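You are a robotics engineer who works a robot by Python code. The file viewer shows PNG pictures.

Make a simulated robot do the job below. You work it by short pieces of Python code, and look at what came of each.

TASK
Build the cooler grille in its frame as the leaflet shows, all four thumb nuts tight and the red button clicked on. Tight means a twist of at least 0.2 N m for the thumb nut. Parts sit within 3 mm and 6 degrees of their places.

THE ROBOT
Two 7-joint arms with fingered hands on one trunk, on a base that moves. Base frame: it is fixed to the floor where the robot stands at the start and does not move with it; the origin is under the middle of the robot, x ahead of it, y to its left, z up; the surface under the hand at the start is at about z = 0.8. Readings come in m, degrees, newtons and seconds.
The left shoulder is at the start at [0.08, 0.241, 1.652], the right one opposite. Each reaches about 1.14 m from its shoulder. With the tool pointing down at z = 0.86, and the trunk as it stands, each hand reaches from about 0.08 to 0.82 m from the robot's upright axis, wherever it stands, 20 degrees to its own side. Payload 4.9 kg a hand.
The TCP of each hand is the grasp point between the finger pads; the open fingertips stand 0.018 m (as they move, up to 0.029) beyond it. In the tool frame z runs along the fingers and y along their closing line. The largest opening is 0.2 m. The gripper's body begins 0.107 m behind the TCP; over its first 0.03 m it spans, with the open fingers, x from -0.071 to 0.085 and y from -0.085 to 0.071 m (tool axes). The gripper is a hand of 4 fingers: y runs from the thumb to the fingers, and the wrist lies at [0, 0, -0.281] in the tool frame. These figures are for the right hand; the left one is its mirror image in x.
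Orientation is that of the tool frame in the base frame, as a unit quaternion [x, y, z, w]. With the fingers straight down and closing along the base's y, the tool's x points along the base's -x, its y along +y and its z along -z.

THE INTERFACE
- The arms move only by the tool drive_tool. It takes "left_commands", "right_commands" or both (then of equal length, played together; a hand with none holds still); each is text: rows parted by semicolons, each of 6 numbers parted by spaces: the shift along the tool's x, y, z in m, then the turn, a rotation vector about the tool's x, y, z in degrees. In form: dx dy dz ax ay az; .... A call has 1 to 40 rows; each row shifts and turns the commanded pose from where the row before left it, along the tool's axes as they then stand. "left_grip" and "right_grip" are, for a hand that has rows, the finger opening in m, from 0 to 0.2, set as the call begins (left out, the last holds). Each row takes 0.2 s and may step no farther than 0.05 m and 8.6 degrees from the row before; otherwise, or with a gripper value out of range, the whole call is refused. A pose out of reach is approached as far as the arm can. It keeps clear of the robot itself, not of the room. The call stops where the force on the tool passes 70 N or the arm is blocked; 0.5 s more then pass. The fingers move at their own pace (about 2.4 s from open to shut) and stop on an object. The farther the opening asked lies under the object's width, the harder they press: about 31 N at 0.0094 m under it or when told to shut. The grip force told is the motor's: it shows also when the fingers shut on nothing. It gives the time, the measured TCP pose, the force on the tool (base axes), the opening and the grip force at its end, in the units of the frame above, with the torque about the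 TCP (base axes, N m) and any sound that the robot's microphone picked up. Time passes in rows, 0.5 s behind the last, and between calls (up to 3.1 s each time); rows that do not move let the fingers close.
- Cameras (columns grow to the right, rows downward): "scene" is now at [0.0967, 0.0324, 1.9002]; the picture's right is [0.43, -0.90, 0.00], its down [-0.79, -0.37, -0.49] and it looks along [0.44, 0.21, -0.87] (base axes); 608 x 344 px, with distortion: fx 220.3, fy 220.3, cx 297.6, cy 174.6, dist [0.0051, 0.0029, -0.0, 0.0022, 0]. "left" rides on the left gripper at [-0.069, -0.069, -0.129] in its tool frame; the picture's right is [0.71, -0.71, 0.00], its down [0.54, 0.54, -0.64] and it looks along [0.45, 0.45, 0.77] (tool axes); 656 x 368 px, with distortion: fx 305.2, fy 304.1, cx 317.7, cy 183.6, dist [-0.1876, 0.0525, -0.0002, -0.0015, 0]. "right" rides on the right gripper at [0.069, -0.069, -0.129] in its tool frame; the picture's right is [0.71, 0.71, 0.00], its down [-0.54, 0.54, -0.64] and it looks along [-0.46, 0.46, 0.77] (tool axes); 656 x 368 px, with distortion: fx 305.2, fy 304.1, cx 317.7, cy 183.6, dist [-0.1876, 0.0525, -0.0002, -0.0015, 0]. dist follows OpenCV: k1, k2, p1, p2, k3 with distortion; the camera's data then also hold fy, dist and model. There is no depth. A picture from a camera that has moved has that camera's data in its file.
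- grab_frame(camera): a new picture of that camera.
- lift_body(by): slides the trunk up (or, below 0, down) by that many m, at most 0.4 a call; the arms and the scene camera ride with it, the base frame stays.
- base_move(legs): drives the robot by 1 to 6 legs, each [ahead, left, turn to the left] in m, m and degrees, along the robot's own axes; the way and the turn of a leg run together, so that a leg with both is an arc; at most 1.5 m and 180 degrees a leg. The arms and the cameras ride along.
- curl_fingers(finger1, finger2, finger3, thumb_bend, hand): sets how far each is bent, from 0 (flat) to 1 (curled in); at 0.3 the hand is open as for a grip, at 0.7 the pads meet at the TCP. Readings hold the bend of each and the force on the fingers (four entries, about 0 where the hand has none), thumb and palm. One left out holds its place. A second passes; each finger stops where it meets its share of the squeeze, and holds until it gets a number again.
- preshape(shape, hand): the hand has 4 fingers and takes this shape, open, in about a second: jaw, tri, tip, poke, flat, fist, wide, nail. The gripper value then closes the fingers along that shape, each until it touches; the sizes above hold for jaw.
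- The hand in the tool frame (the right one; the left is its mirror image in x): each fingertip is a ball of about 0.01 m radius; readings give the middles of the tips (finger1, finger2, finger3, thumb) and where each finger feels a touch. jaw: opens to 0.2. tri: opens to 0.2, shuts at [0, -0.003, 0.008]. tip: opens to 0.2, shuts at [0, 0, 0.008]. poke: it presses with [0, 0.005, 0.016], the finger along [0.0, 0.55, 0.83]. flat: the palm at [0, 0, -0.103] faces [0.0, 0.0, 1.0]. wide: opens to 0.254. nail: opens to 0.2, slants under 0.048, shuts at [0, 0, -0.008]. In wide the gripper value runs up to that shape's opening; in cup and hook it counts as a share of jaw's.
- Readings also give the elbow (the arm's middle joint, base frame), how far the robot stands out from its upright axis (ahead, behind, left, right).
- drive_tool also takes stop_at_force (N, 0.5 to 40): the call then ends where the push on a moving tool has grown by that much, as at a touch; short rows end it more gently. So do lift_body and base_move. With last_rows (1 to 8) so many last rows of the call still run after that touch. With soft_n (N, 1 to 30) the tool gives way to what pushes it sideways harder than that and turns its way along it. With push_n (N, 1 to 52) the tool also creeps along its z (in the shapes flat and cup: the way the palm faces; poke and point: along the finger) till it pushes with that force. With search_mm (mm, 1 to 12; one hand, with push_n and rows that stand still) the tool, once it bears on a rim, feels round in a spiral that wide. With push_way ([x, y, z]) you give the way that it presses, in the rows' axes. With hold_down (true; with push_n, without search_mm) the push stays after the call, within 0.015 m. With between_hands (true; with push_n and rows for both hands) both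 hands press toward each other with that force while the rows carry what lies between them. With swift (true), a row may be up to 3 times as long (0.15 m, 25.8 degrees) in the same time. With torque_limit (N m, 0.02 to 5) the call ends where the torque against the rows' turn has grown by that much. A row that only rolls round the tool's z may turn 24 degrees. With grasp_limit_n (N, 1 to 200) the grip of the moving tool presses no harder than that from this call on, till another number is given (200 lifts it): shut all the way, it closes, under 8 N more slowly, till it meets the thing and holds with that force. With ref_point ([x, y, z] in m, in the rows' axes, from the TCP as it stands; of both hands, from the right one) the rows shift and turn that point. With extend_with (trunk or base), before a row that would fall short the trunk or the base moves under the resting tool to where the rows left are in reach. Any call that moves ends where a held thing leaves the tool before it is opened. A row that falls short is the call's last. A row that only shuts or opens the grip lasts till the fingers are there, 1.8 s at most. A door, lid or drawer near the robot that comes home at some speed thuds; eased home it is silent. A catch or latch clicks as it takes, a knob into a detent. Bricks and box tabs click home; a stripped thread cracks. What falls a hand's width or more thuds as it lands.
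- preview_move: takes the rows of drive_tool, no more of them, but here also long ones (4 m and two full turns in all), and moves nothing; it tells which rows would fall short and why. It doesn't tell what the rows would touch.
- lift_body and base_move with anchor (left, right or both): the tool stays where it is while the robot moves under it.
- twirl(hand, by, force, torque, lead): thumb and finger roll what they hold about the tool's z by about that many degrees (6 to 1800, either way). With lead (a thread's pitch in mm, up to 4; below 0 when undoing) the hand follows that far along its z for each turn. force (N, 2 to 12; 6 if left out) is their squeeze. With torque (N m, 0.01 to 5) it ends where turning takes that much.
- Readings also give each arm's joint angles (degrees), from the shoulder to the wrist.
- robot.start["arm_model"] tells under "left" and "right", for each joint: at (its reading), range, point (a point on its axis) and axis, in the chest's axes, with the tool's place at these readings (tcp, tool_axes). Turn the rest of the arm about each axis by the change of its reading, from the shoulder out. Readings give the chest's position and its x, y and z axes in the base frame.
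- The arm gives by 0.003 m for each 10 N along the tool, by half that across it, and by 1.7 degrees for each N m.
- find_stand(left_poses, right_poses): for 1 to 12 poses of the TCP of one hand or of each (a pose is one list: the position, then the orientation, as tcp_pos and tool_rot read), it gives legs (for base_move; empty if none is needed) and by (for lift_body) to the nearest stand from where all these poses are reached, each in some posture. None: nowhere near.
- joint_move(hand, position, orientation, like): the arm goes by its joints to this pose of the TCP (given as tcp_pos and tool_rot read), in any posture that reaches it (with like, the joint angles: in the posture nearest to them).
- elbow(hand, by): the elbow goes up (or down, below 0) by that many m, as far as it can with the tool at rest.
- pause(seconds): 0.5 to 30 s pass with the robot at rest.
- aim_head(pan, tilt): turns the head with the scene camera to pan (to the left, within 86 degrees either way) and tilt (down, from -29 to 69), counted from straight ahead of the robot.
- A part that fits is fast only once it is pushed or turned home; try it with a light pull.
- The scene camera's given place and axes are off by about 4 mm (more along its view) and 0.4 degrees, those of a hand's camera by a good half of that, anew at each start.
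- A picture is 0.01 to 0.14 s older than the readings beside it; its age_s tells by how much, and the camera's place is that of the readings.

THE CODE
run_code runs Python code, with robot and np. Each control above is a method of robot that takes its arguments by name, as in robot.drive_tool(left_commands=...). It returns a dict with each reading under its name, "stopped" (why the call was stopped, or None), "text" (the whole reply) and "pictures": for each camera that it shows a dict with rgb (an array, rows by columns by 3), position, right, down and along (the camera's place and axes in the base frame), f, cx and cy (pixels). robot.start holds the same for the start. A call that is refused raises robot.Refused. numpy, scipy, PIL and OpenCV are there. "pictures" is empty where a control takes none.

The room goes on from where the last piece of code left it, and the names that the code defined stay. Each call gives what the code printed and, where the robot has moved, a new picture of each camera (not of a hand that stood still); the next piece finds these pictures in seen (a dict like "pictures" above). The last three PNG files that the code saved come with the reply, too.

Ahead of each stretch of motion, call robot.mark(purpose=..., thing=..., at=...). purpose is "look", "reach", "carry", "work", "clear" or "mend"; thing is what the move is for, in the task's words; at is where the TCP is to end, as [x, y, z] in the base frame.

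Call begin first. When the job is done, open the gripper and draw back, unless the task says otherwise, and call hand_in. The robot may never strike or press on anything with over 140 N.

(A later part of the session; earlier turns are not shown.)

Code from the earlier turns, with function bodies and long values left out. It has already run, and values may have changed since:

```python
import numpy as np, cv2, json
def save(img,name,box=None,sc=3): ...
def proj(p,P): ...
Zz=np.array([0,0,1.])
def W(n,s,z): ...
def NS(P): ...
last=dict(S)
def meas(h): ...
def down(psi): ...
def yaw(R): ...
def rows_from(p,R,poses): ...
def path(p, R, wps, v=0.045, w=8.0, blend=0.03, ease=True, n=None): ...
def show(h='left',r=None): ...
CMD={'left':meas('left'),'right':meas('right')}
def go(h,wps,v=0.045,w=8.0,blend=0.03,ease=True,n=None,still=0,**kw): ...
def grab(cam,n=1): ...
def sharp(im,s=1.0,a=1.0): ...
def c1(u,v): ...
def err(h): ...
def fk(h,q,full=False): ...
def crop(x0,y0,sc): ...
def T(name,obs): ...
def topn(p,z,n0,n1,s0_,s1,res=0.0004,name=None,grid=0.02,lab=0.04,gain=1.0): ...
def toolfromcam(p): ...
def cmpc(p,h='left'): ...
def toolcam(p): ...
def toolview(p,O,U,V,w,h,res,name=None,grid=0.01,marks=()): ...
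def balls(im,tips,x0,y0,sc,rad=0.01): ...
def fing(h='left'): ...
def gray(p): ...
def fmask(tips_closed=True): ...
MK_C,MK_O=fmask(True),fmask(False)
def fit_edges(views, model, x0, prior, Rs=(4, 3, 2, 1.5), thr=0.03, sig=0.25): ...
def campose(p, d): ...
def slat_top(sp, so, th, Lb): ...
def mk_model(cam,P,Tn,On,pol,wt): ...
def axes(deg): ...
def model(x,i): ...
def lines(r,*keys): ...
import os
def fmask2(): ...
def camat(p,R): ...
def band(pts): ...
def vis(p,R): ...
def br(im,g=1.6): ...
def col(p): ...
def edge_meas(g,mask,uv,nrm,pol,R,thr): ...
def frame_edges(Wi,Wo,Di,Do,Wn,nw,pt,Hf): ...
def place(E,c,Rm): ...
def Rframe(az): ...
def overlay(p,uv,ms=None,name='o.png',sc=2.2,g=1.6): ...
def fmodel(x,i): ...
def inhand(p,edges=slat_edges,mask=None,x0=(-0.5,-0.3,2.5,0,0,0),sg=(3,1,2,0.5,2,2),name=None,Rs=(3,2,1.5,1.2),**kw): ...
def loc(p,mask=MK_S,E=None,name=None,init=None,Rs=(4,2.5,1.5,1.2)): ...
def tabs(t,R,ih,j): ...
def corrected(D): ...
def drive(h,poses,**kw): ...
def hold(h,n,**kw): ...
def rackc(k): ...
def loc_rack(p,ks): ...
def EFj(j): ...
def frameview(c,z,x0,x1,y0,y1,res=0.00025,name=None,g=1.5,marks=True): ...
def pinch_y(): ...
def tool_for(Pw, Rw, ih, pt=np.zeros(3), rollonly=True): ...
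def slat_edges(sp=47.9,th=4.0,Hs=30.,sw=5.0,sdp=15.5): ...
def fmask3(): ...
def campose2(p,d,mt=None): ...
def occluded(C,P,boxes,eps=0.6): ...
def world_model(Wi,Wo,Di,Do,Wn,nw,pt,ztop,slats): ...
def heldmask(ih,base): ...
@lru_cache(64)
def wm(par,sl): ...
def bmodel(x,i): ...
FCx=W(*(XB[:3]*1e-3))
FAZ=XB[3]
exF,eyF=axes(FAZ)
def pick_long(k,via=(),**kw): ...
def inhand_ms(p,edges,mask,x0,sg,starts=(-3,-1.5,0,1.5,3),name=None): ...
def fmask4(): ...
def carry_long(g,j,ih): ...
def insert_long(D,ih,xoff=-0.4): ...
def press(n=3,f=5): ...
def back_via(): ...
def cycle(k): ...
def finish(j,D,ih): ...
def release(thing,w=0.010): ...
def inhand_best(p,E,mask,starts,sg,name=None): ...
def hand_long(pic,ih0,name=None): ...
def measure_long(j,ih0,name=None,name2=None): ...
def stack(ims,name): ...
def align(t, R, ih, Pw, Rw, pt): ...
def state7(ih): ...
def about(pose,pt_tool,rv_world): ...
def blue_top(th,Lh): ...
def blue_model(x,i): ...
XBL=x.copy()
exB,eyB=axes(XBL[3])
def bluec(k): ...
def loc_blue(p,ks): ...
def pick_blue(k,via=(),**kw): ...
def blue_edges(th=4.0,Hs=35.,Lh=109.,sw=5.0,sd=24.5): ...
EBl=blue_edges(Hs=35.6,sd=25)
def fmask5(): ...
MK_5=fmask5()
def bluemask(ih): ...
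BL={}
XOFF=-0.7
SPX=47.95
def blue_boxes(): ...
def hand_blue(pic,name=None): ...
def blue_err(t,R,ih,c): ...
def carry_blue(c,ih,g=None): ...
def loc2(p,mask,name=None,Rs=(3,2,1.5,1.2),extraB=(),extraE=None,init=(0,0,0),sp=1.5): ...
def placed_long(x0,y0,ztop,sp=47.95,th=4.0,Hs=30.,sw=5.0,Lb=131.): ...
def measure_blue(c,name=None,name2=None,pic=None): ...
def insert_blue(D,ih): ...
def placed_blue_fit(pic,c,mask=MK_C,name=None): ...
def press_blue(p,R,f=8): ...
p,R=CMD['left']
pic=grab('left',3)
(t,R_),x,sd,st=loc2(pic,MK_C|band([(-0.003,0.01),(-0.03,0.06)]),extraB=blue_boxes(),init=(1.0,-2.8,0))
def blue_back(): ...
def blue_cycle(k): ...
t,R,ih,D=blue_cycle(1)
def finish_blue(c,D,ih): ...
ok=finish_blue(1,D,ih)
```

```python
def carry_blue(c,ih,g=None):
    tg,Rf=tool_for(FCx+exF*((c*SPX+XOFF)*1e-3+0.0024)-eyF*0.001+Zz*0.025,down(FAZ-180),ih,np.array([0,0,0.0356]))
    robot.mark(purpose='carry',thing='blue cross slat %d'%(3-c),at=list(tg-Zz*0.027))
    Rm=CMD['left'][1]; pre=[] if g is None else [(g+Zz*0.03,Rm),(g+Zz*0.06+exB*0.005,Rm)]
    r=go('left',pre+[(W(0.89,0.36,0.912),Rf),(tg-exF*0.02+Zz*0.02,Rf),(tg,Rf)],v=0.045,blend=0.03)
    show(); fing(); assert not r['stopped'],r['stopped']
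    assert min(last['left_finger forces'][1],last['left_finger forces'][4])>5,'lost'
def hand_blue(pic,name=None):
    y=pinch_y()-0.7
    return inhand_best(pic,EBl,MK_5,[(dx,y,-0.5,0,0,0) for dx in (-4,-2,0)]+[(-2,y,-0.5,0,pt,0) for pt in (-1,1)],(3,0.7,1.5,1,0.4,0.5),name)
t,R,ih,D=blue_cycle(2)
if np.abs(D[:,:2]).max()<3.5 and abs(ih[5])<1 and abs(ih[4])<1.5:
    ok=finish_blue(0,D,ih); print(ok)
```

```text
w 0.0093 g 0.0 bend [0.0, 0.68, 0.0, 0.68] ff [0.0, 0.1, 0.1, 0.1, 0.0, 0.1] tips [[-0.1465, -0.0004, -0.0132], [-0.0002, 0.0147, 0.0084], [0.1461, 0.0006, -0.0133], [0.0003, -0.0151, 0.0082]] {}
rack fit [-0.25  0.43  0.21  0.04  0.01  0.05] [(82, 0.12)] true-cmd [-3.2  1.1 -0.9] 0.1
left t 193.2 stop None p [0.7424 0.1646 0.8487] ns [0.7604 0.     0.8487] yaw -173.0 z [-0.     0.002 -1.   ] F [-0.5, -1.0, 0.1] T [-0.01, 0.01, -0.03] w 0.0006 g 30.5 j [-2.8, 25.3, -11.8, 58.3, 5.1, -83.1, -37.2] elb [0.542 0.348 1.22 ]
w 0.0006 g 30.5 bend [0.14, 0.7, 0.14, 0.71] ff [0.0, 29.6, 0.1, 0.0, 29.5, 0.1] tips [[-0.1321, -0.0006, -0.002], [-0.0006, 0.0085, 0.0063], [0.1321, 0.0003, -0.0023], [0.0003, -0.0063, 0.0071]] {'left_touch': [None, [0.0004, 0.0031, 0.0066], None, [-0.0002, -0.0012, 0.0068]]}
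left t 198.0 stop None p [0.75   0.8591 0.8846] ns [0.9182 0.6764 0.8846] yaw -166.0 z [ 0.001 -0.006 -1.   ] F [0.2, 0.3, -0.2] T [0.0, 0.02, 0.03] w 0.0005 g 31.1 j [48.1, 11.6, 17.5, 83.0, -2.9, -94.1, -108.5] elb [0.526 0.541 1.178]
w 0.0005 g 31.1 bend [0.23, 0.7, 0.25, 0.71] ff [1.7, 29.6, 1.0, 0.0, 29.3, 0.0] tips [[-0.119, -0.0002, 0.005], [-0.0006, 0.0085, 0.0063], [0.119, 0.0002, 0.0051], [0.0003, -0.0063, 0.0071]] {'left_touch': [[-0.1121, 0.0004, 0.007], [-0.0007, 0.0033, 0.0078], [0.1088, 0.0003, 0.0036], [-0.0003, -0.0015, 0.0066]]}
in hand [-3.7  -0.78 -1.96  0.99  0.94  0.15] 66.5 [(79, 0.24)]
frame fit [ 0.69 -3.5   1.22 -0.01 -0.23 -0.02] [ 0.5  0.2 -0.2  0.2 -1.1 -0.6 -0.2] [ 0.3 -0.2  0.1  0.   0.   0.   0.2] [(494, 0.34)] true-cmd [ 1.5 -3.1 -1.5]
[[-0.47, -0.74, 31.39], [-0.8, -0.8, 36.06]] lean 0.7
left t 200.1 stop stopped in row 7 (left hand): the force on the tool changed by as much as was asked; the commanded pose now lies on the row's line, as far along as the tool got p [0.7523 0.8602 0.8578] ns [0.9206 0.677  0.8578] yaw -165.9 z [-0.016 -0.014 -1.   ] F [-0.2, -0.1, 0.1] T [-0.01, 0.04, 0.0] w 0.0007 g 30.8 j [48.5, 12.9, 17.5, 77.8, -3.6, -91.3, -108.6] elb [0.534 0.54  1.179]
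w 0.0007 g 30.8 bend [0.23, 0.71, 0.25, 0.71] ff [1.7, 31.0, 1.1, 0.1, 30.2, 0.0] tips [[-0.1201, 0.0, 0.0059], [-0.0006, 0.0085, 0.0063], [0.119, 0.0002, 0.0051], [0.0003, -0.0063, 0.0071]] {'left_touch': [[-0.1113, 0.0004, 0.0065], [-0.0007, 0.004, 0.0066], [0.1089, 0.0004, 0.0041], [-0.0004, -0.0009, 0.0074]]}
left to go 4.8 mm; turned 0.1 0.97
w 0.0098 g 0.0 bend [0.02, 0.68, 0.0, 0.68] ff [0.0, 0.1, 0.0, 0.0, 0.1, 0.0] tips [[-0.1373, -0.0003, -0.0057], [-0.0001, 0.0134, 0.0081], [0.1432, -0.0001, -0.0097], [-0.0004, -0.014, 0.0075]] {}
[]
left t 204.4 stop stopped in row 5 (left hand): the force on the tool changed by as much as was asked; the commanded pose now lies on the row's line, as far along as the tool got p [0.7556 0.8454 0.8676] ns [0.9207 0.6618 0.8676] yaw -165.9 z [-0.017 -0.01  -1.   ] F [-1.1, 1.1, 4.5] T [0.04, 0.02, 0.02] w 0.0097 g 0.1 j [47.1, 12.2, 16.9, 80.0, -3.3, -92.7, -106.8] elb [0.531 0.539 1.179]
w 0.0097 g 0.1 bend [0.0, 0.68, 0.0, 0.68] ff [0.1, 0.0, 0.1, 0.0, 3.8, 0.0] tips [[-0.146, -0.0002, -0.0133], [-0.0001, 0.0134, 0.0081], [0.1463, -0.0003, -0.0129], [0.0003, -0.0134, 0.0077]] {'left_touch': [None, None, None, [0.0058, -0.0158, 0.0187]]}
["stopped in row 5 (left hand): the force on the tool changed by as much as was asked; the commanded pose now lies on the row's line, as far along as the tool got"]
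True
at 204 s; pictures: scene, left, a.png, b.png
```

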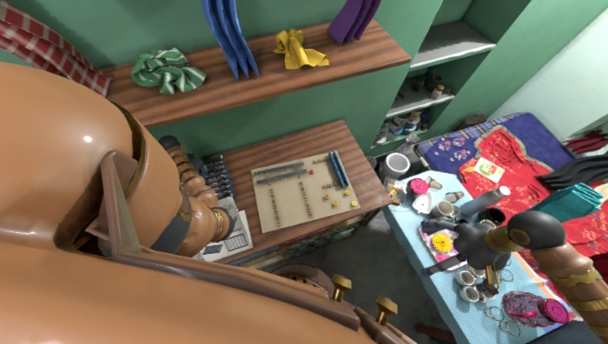

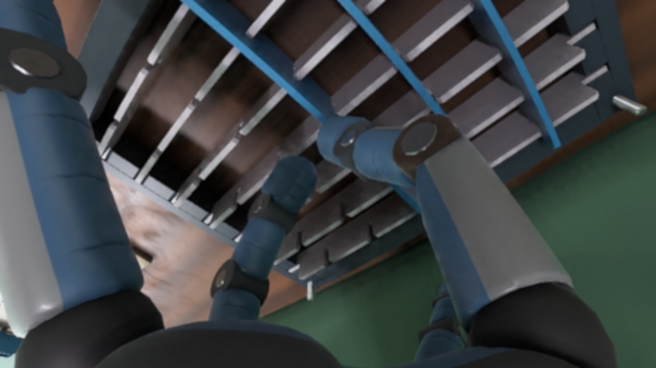

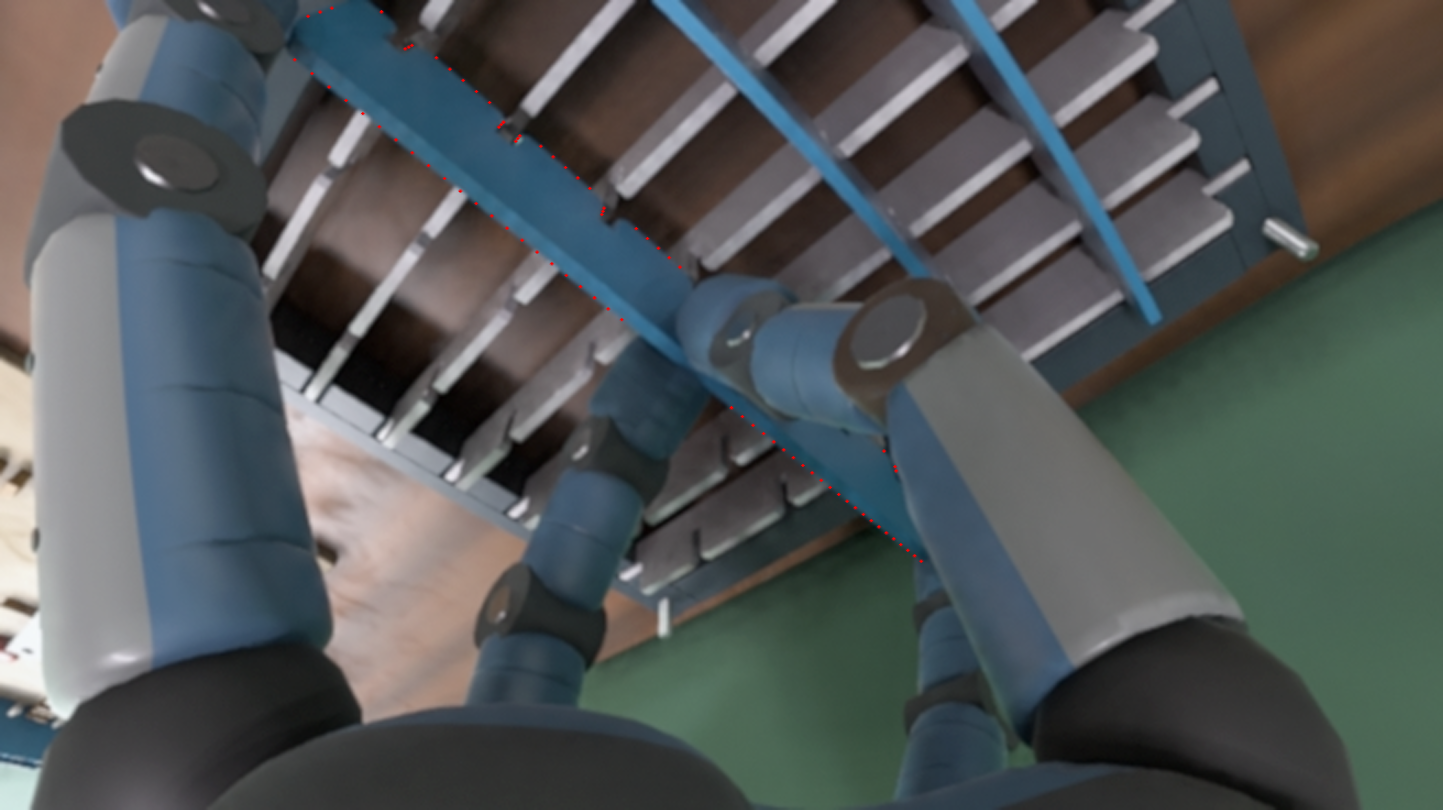

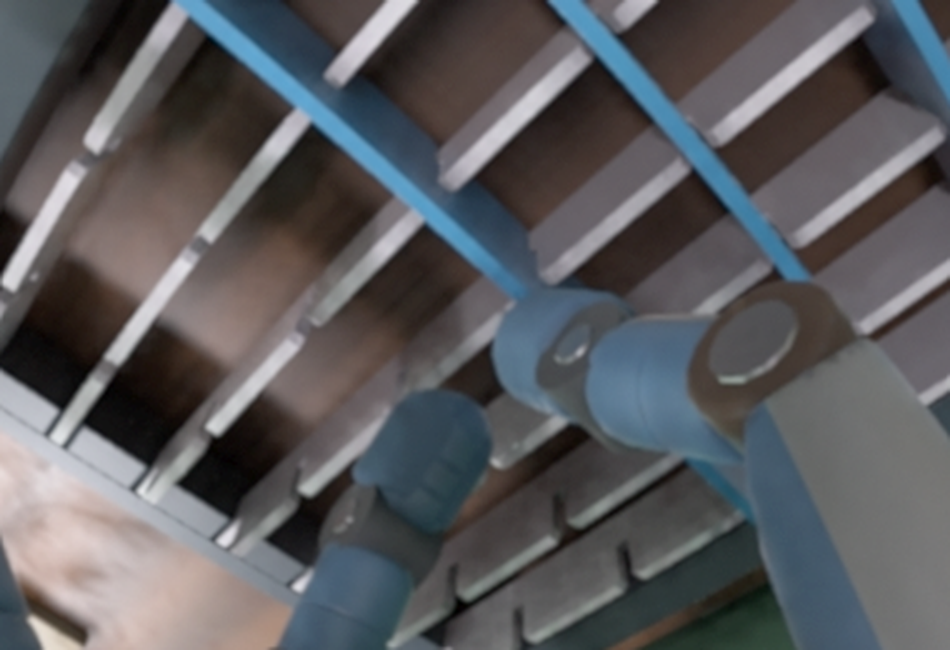

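```python
t,R,ih,D=blue_cycle(3)
if np.abs(D[:,:2]).max()<3.5 and abs(ih[5])<1 and abs(ih[4])<1.5:
    ok=finish_blue(-1,D,ih); print(ok)
os.remove('a.png'); os.remove('b.png')
```

```text
w 0.0101 g 0.0 bend [0.0, 0.68, 0.0, 0.68] ff [0.0, 0.0, 0.0, 0.0, 0.0, 0.1] tips [[-0.146, -0.0002, -0.0133], [-0.0001, 0.0134, 0.0081], [0.1463, -0.0003, -0.0129], [0.0002, -0.0154, 0.008]] {}
rack fit [ 0.19  8.21  0.8  -8.4  -0.04 -0.69] [(81, 0.23)] true-cmd [ 0.6 10.7  0.9] -0.32
Traceback (most recent call last):
  File "code78", line 2, in <module>
    t,R,ih,D=blue_cycle(3)
             ~~~~~~~~~~^^^
  File "code75", line 6, in blue_cycle
    g=pick_blue(k,blue_back())
  File "code69", line 18, in pick_blue
    assert np.linalg.norm(e)<0.005 and st[0][0]>20
           ^^^^^^^^^^^^^^^^^^^^^^^^^^^^^^^^^^^^^^^
AssertionError
at 209 s; pictures: scene, left
```

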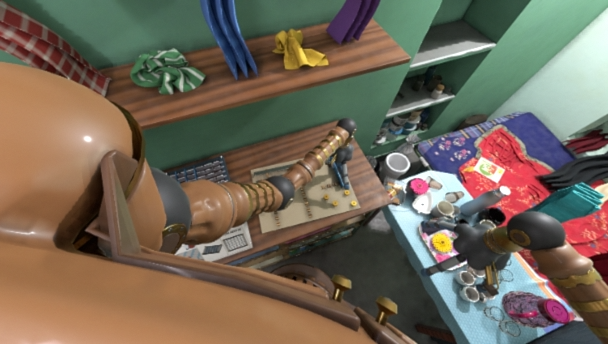

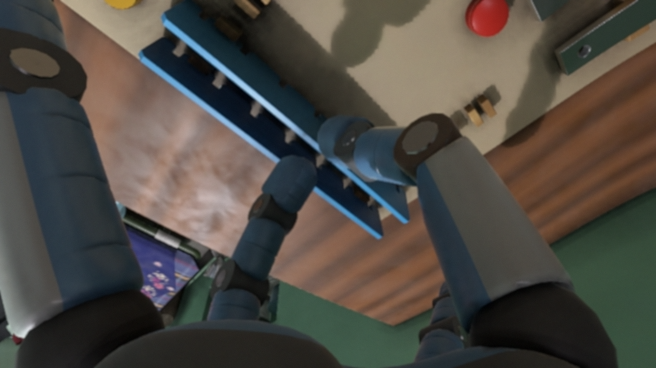

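```python
show(); print(err('left'),last['chest position']); pic=grab('left',3); cmpc(pic)
E=blue_top(*XBL[:2]); P=np.concatenate([bluec(k)+(eyB*E[:,:1]-exB*E[:,1:2])*1e-3 for k in (3,4)])
overlay(pic,proj(campose2(pic,np.zeros(6)),P),None,'a.png',g=1.2);
```

```text
left t 209.3 stop None p [0.7417 0.1384 0.8811] ns [ 0.7541 -0.0254  0.8811] yaw -173.0 z [ 0.  0. -1.] F [-0.4, 0.4, 0.8] T [-0.02, 0.0, 0.0] w 0.0101 g 0.0 j [-5.2, 27.2, -10.7, 59.9, 5.0, -86.4, -35.6] elb [0.544 0.331 1.229]
(array([-2. ,  0.3,  0.1]), array([ 0. ,  0. , -0.1])) [0.0805, 0.4305, 1.6085]
cam-cmd [-1.9  2.4  0.1] [-0.07  0.03  0.03] meas-cam [-0.1 -2.  -0. ] [ 0.07 -0.03 -0.13]
at 209 s; pictures: a.png
```

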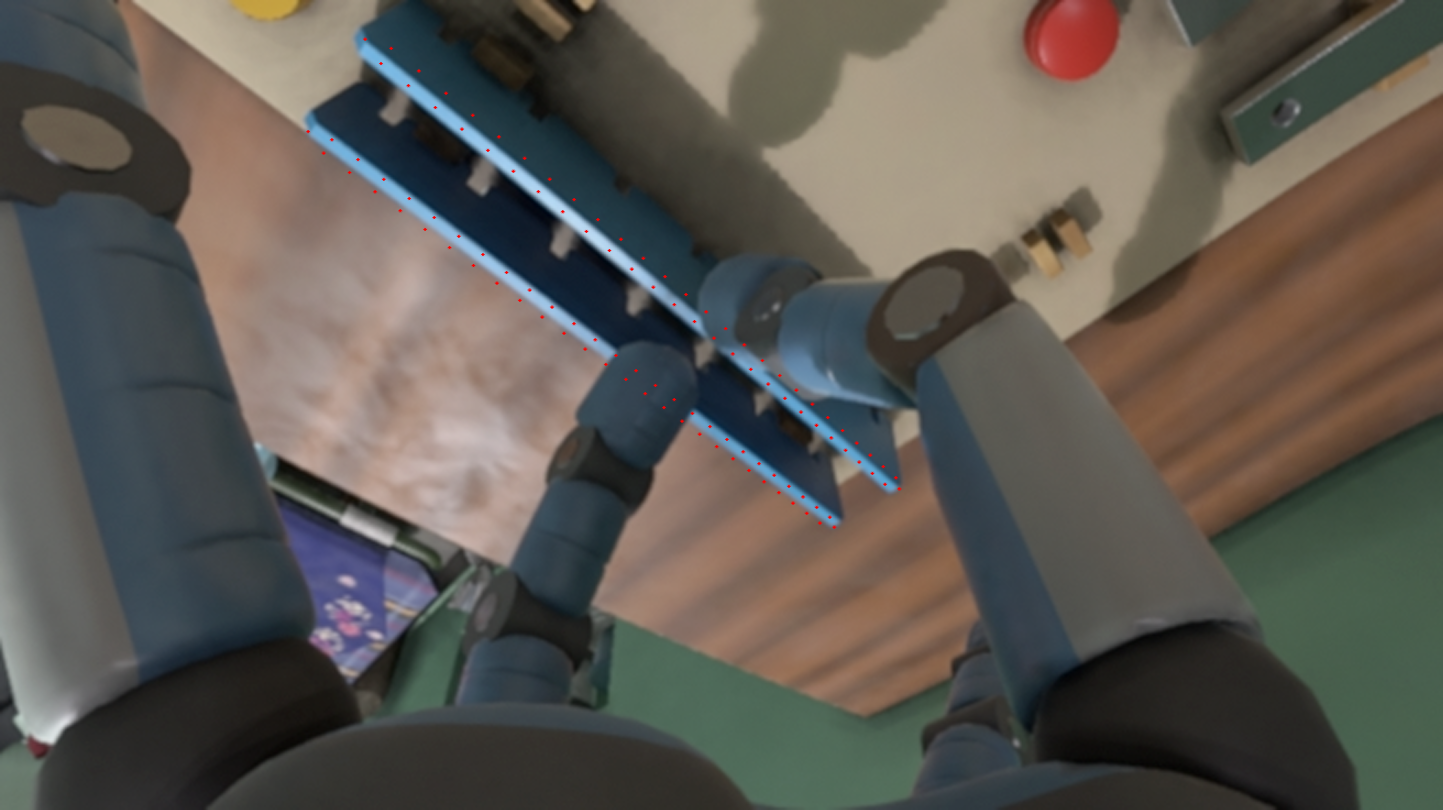

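```python
def loc_blue(p,ks):
    E=blue_top(4.3,XBL[1]); P=np.concatenate([bluec(k)+(eyB*E[:,:1]-exB*E[:,1:2])*1e-3 for k in ks]); E=np.tile(E,(len(ks),1))
    def m(x,i): return mk_model(campose2(p,np.r_[x[:3],0,0,x[3]]),P,eyB*E[:,2:3]-exB*E[:,3:4],eyB*E[:,4:5]-exB*E[:,5:6],np.zeros(len(E)),E[:,6])
    x,sd,st,ms=fit_edges([(col(p),MK_C)],m,np.zeros(4),lambda x:x/np.array([1,1,.5,.12]),Rs=(3,2,1.5,1.2),thr=0.02,sig=0.3)
    return toolfromcam(campose2(p,np.r_[x[:3],0,0,x[3]])),x,sd,st
g=pick_blue(3)
carry_blue(-1,np.array([-2.0,-1.0,-0.3,0.5,0,0]),g); t,R,ih,D=measure_blue(-1)
if np.abs(D[:,:2]).max()<3.5 and abs(ih[5])<1 and abs(ih[4])<1.5:
    ok=finish_blue(-1,D,ih); print(ok)
os.remove('b.png')
```

```text
w 0.0101 g 0.0 bend [0.0, 0.68, 0.0, 0.68] ff [0.0, 0.0, 0.0, 0.0, 0.0, 0.1] tips [[-0.146, -0.0002, -0.0133], [-0.0001, 0.0134, 0.0081], [0.1463, -0.0003, -0.0129], [0.0002, -0.0154, 0.008]] {}
rack fit [-0.21 -1.9  -0.02 -0.08] [(64, 0.34)] true-cmd [-1.9  0.9  0.1] 0.21
left t 212.6 stop None p [0.7438 0.1337 0.8488] ns [ 0.7551 -0.0305  0.8488] yaw -173.3 z [-0.002 -0.002 -1.   ] F [0.0, -0.6, 0.3] T [0.01, -0.05, -0.03] w 0.0012 g 30.6 j [-5.8, 29.1, -10.8, 52.3, 5.4, -80.8, -36.1] elb [0.552 0.317 1.237]
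w 0.0012 g 30.6 bend [0.17, 0.71, 0.18, 0.7] ff [0.0, 28.5, 0.0, 0.0, 28.6, 0.0] tips [[-0.1265, -0.0004, 0.0017], [0.0002, 0.0086, 0.0064], [0.1266, -0.0003, 0.0007], [-0.0001, -0.0082, 0.0068]] {'left_touch': [None, [-0.0001, 0.0019, 0.0068], None, [-0.0004, -0.0019, 0.0077]]}
left t 217.5 stop None p [0.7628 0.8114 0.8867] ns [0.9203 0.6271 0.8867] yaw -166.1 z [ 0.002 -0.004 -1.   ] F [-0.5, 0.3, -0.3] T [0.0, 0.01, 0.0] w 0.0012 g 30.3 j [43.8, 10.2, 16.1, 85.0, -2.4, -94.8, -103.0] elb [0.517 0.532 1.175]
w 0.0012 g 30.3 bend [0.19, 0.71, 0.25, 0.7] ff [0.0, 28.5, 1.3, 0.0, 28.3, 0.0] tips [[-0.1231, 0.0003, 0.0045], [0.0002, 0.0086, 0.0064], [0.1182, -0.0007, 0.005], [-0.0001, -0.0082, 0.0068]] {'left_touch': [None, [-0.0002, 0.0021, 0.0068], [0.1092, -0.0003, 0.007], [0.0006, -0.002, 0.0067]]}
in hand [-2.41 -1.48 -0.66 -0.14  0.27  0.07] 65.3 [(76, 0.23)]
frame fit [ 1.45 -2.56  1.02 -0.02  0.21  0.12] [ 0.4  1.3  0.8  0.4 -0.1  0.3  0.2] [-0.1 -0.   0.2  0.2  0.3  0.3  0.5] [(416, 0.39)] true-cmd [ 2.1 -2.4  1.7]
[[-0.06, 0.69, 35.06], [-0.45, 0.69, 36.18]] lean -0.1
left t 219.6 stop stopped in row 7 (left hand): the force on the tool changed by as much as was asked; the commanded pose now lies on the row's line, as far along as the tool got p [0.7606 0.8115 0.8589] ns [0.9182 0.6276 0.8589] yaw -166.1 z [ 0.002 -0.004 -1.   ] F [-0.5, 0.5, 0.0] T [0.01, 0.0, 0.03] w 0.0013 g 30.8 j [43.9, 10.3, 16.2, 81.0, -2.5, -90.9, -103.1] elb [0.516 0.532 1.175]
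w 0.0013 g 30.8 bend [0.19, 0.71, 0.25, 0.7] ff [0.0, 29.5, 1.2, 0.0, 29.3, 0.0] tips [[-0.1231, 0.0003, 0.0045], [0.0002, 0.0075, 0.007], [0.1182, -0.0007, 0.005], [-0.0001, -0.0082, 0.0068]] {'left_touch': [None, [0.0, 0.0023, 0.0071], [0.1102, 0.0, 0.0064], [0.0002, -0.0016, 0.007]]}
left to go 7.8 mm; turned 0.12 0.23
w 0.008 g 0.1 bend [0.21, 0.7, 0.25, 0.68] ff [0.0, 0.0, 0.0, 0.1, 0.1, 0.0] tips [[-0.1231, 0.0003, 0.0045], [0.0004, 0.0119, 0.0071], [0.1182, -0.0007, 0.005], [0.0002, -0.0122, 0.0066]] {}
[]
left t 223.2 stop stopped in row 5 (left hand): the force on the tool changed by as much as was asked; the commanded pose now lies on the row's line, as far along as the tool got p [0.7664 0.7975 0.8687] ns [0.9208 0.6127 0.8687] yaw -166.1 z [ 0.002 -0.002 -1.   ] F [0.8, 0.7, 3.0] T [0.04, 0.02, -0.01] w 0.0094 g 0.1 j [42.6, 9.9, 15.5, 82.8, -2.4, -92.3, -101.2] elb [0.514 0.526 1.172]
w 0.0094 g 0.1 bend [0.0, 0.68, 0.0, 0.68] ff [0.0, 0.1, 0.1, 0.0, 2.9, 0.0] tips [[-0.1416, 0.0001, -0.0103], [-0.0001, 0.0138, 0.0078], [0.1452, -0.0003, -0.0128], [0.0005, -0.0141, 0.009]] {'left_touch': [None, None, None, [-0.0002, -0.0154, 0.0191]]}
["stopped in row 5 (left hand): the force on the tool changed by as much as was asked; the commanded pose now lies on the row's line, as far along as the tool got"]
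True
at 223 s; pictures: scene, left
```

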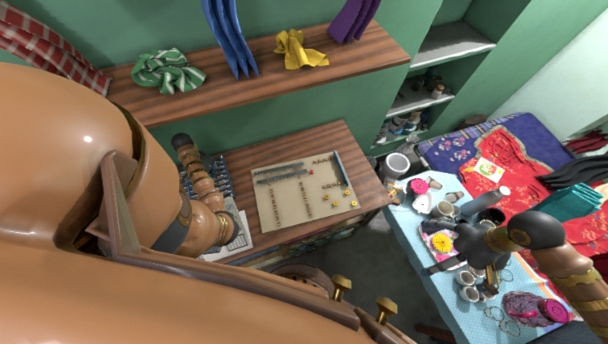

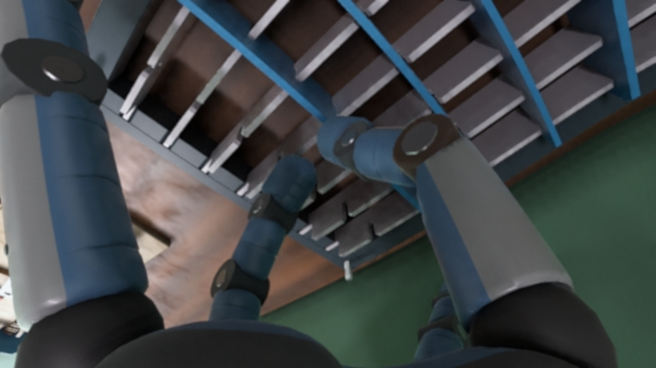

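```python
t,R,ih,D=blue_cycle(4)
if np.abs(D[:,:2]).max()<3.5 and abs(ih[5])<1 and abs(ih[4])<1.5:
    ok=finish_blue(-2,D,ih); print(ok); os.remove('b.png')
os.remove('a.png')
```

```text
w 0.0082 g 0.0 bend [0.0, 0.68, 0.0, 0.68] ff [0.0, 0.0, 0.0, 0.0, 0.0, 0.1] tips [[-0.1416, 0.0001, -0.0103], [-0.0001, 0.0138, 0.0078], [0.1452, -0.0003, -0.0128], [-0.0004, -0.0148, 0.0091]] {}
rack fit [-0.66 -0.52  0.11 -0.03] [(38, 0.18)] true-cmd [-2.1 -0.8 -0.9] 0.04
left t 231.2 stop None p [0.7475 0.1048 0.8483] ns [ 0.7525 -0.0595  0.8483] yaw -173.1 z [-0.     0.008 -1.   ] F [0.4, 1.1, 0.3] T [-0.02, 0.02, 0.01] w 0.0001 g 31.1 j [-8.5, 33.9, -10.5, 44.2, 5.8, -77.8, -34.1] elb [0.561 0.286 1.262]
w 0.0001 g 31.1 bend [0.13, 0.7, 0.13, 0.7] ff [0.0, 28.6, 0.0, 0.1, 28.5, 0.0] tips [[-0.1333, -0.0007, -0.0043], [-0.0002, 0.0091, 0.0065], [0.1324, -0.0005, -0.0025], [0.0, -0.0063, 0.007]] {'left_touch': [None, [0.0002, 0.0031, 0.0073], None, [0.0001, -0.0007, 0.007]]}
left t 235.9 stop None p [0.7732 0.7653 0.8857] ns [0.9205 0.5798 0.8857] yaw -166.1 z [ 0.004 -0.003 -1.   ] F [-0.9, 0.5, -0.1] T [0.0, 0.0, -0.01] w 0.0001 g 30.9 j [40.2, 9.1, 14.0, 86.1, -1.7, -94.8, -97.4] elb [0.511 0.522 1.172]
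w 0.0001 g 30.9 bend [0.26, 0.72, 0.26, 0.7] ff [0.1, 0.1, 0.0, 0.1, 0.0, 0.0] tips [[-0.1162, 0.0009, 0.0072], [-0.0006, 0.0062, 0.0048], [0.1151, -0.0002, 0.007], [-0.0001, -0.0049, 0.0054]] {}
Traceback (most recent call last):
  File "code81", line 2, in <module>
    t,R,ih,D=blue_cycle(4)
             ~~~~~~~~~~^^^
  File "code75", line 7, in blue_cycle
    carry_blue(c,np.array([-2.0,-1.0,-0.3,0.5,0,0]),g); return measure_blue(c,'a.png')
    ~~~~~~~~~~^^^^^^^^^^^^^^^^^^^^^^^^^^^^^^^^^^^^^^^^
  File "code77", line 8, in carry_blue
    assert min(last['left_finger forces'][1],last['left_finger forces'][4])>5,'lost'
           ^^^^^^^^^^^^^^^^^^^^^^^^^^^^^^^^^^^^^^^^^^^^^^^^^^^^^^^^^^^^^^^^^^
AssertionError: lost
at 236 s; pictures: scene, left
```

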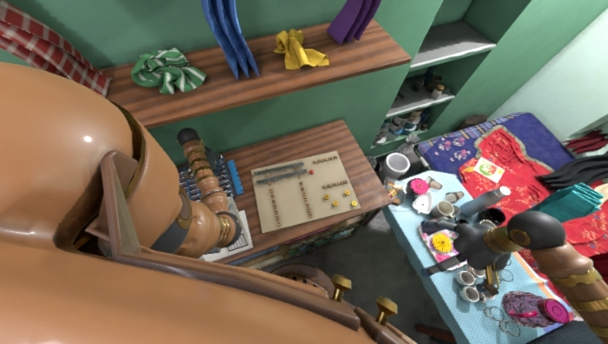

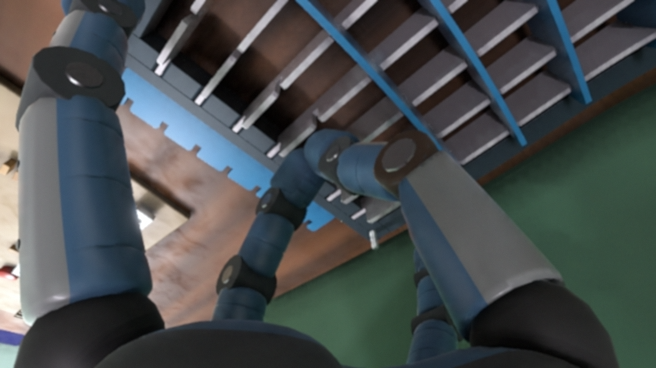

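```python
print('\n'.join(l for l in last['text'].split('\n') if 'sound' in l or 'thud' in l))
pic=grab('left',3); (t,R),x,sd,st=loc2(pic,MK_5,extraB=blue_boxes(),init=(1.0,-2.8,0)); print(x[:6].round(2),st); cg=campose2(pic,x[:6])
topn(cg,0.804,0.74,1.10,0.38,0.60,0.0004,'a.png',gain=1.1)
sc_=grab('scene',3); save(sharp(sc_['rgb']),'b.png',(170,120,310,240),8)
```

```text
heard: thud
[ 1.08 -2.6   0.96 -0.08  0.03  0.02] [(365, 0.33)]
at 236 s; pictures: a.png, b.png
```

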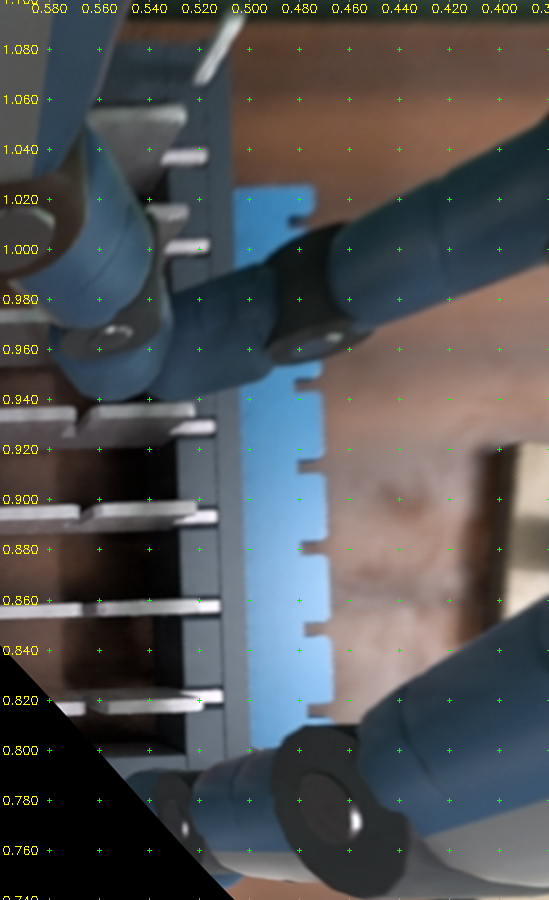

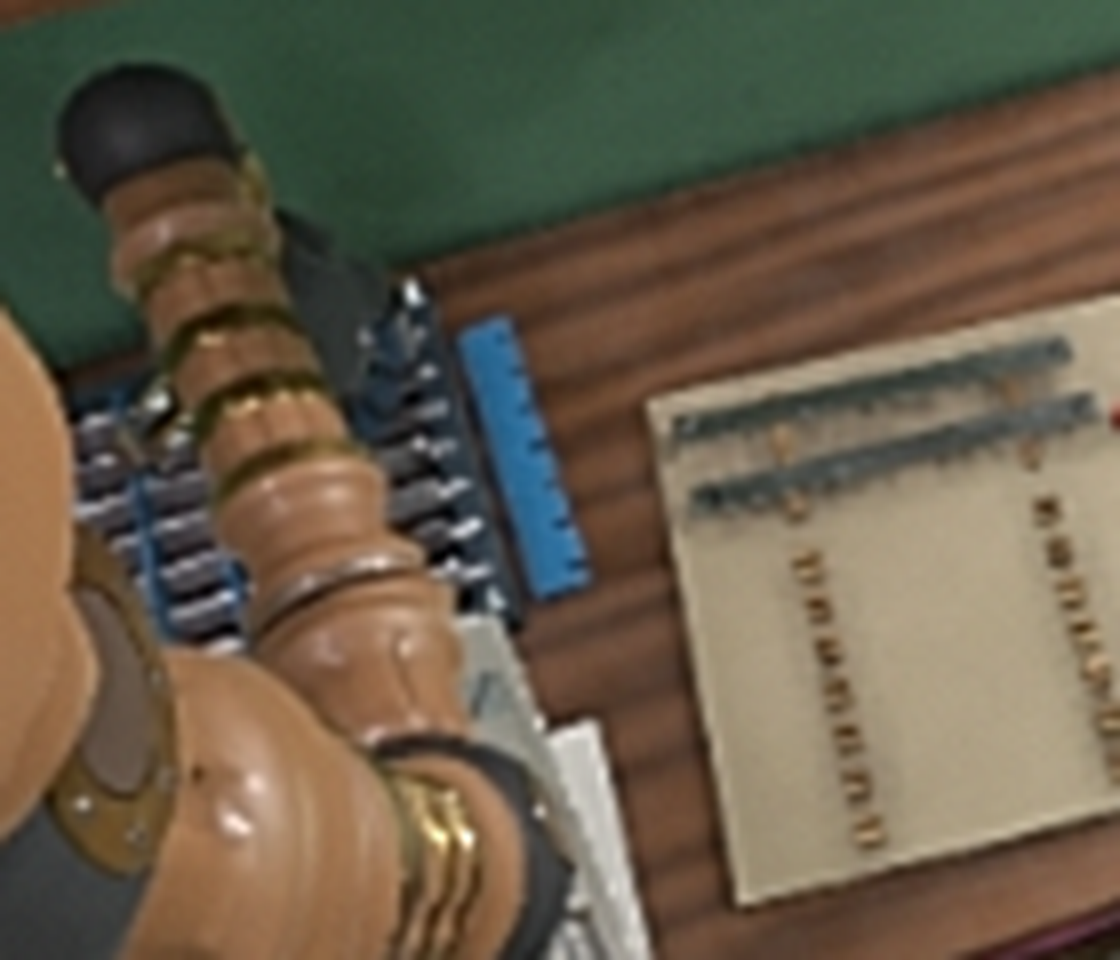

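```python
ps=grab('scene',3); pl=grab('left',3); pr=grab('right',2)
save(ps['rgb'],'a.png',None,2); save(pl['rgb'],'b.png',None,2); save(pr['rgb'],'c.png',None,1.5)
```

```text
at 236 s; pictures: a.png, b.png, c.png
```

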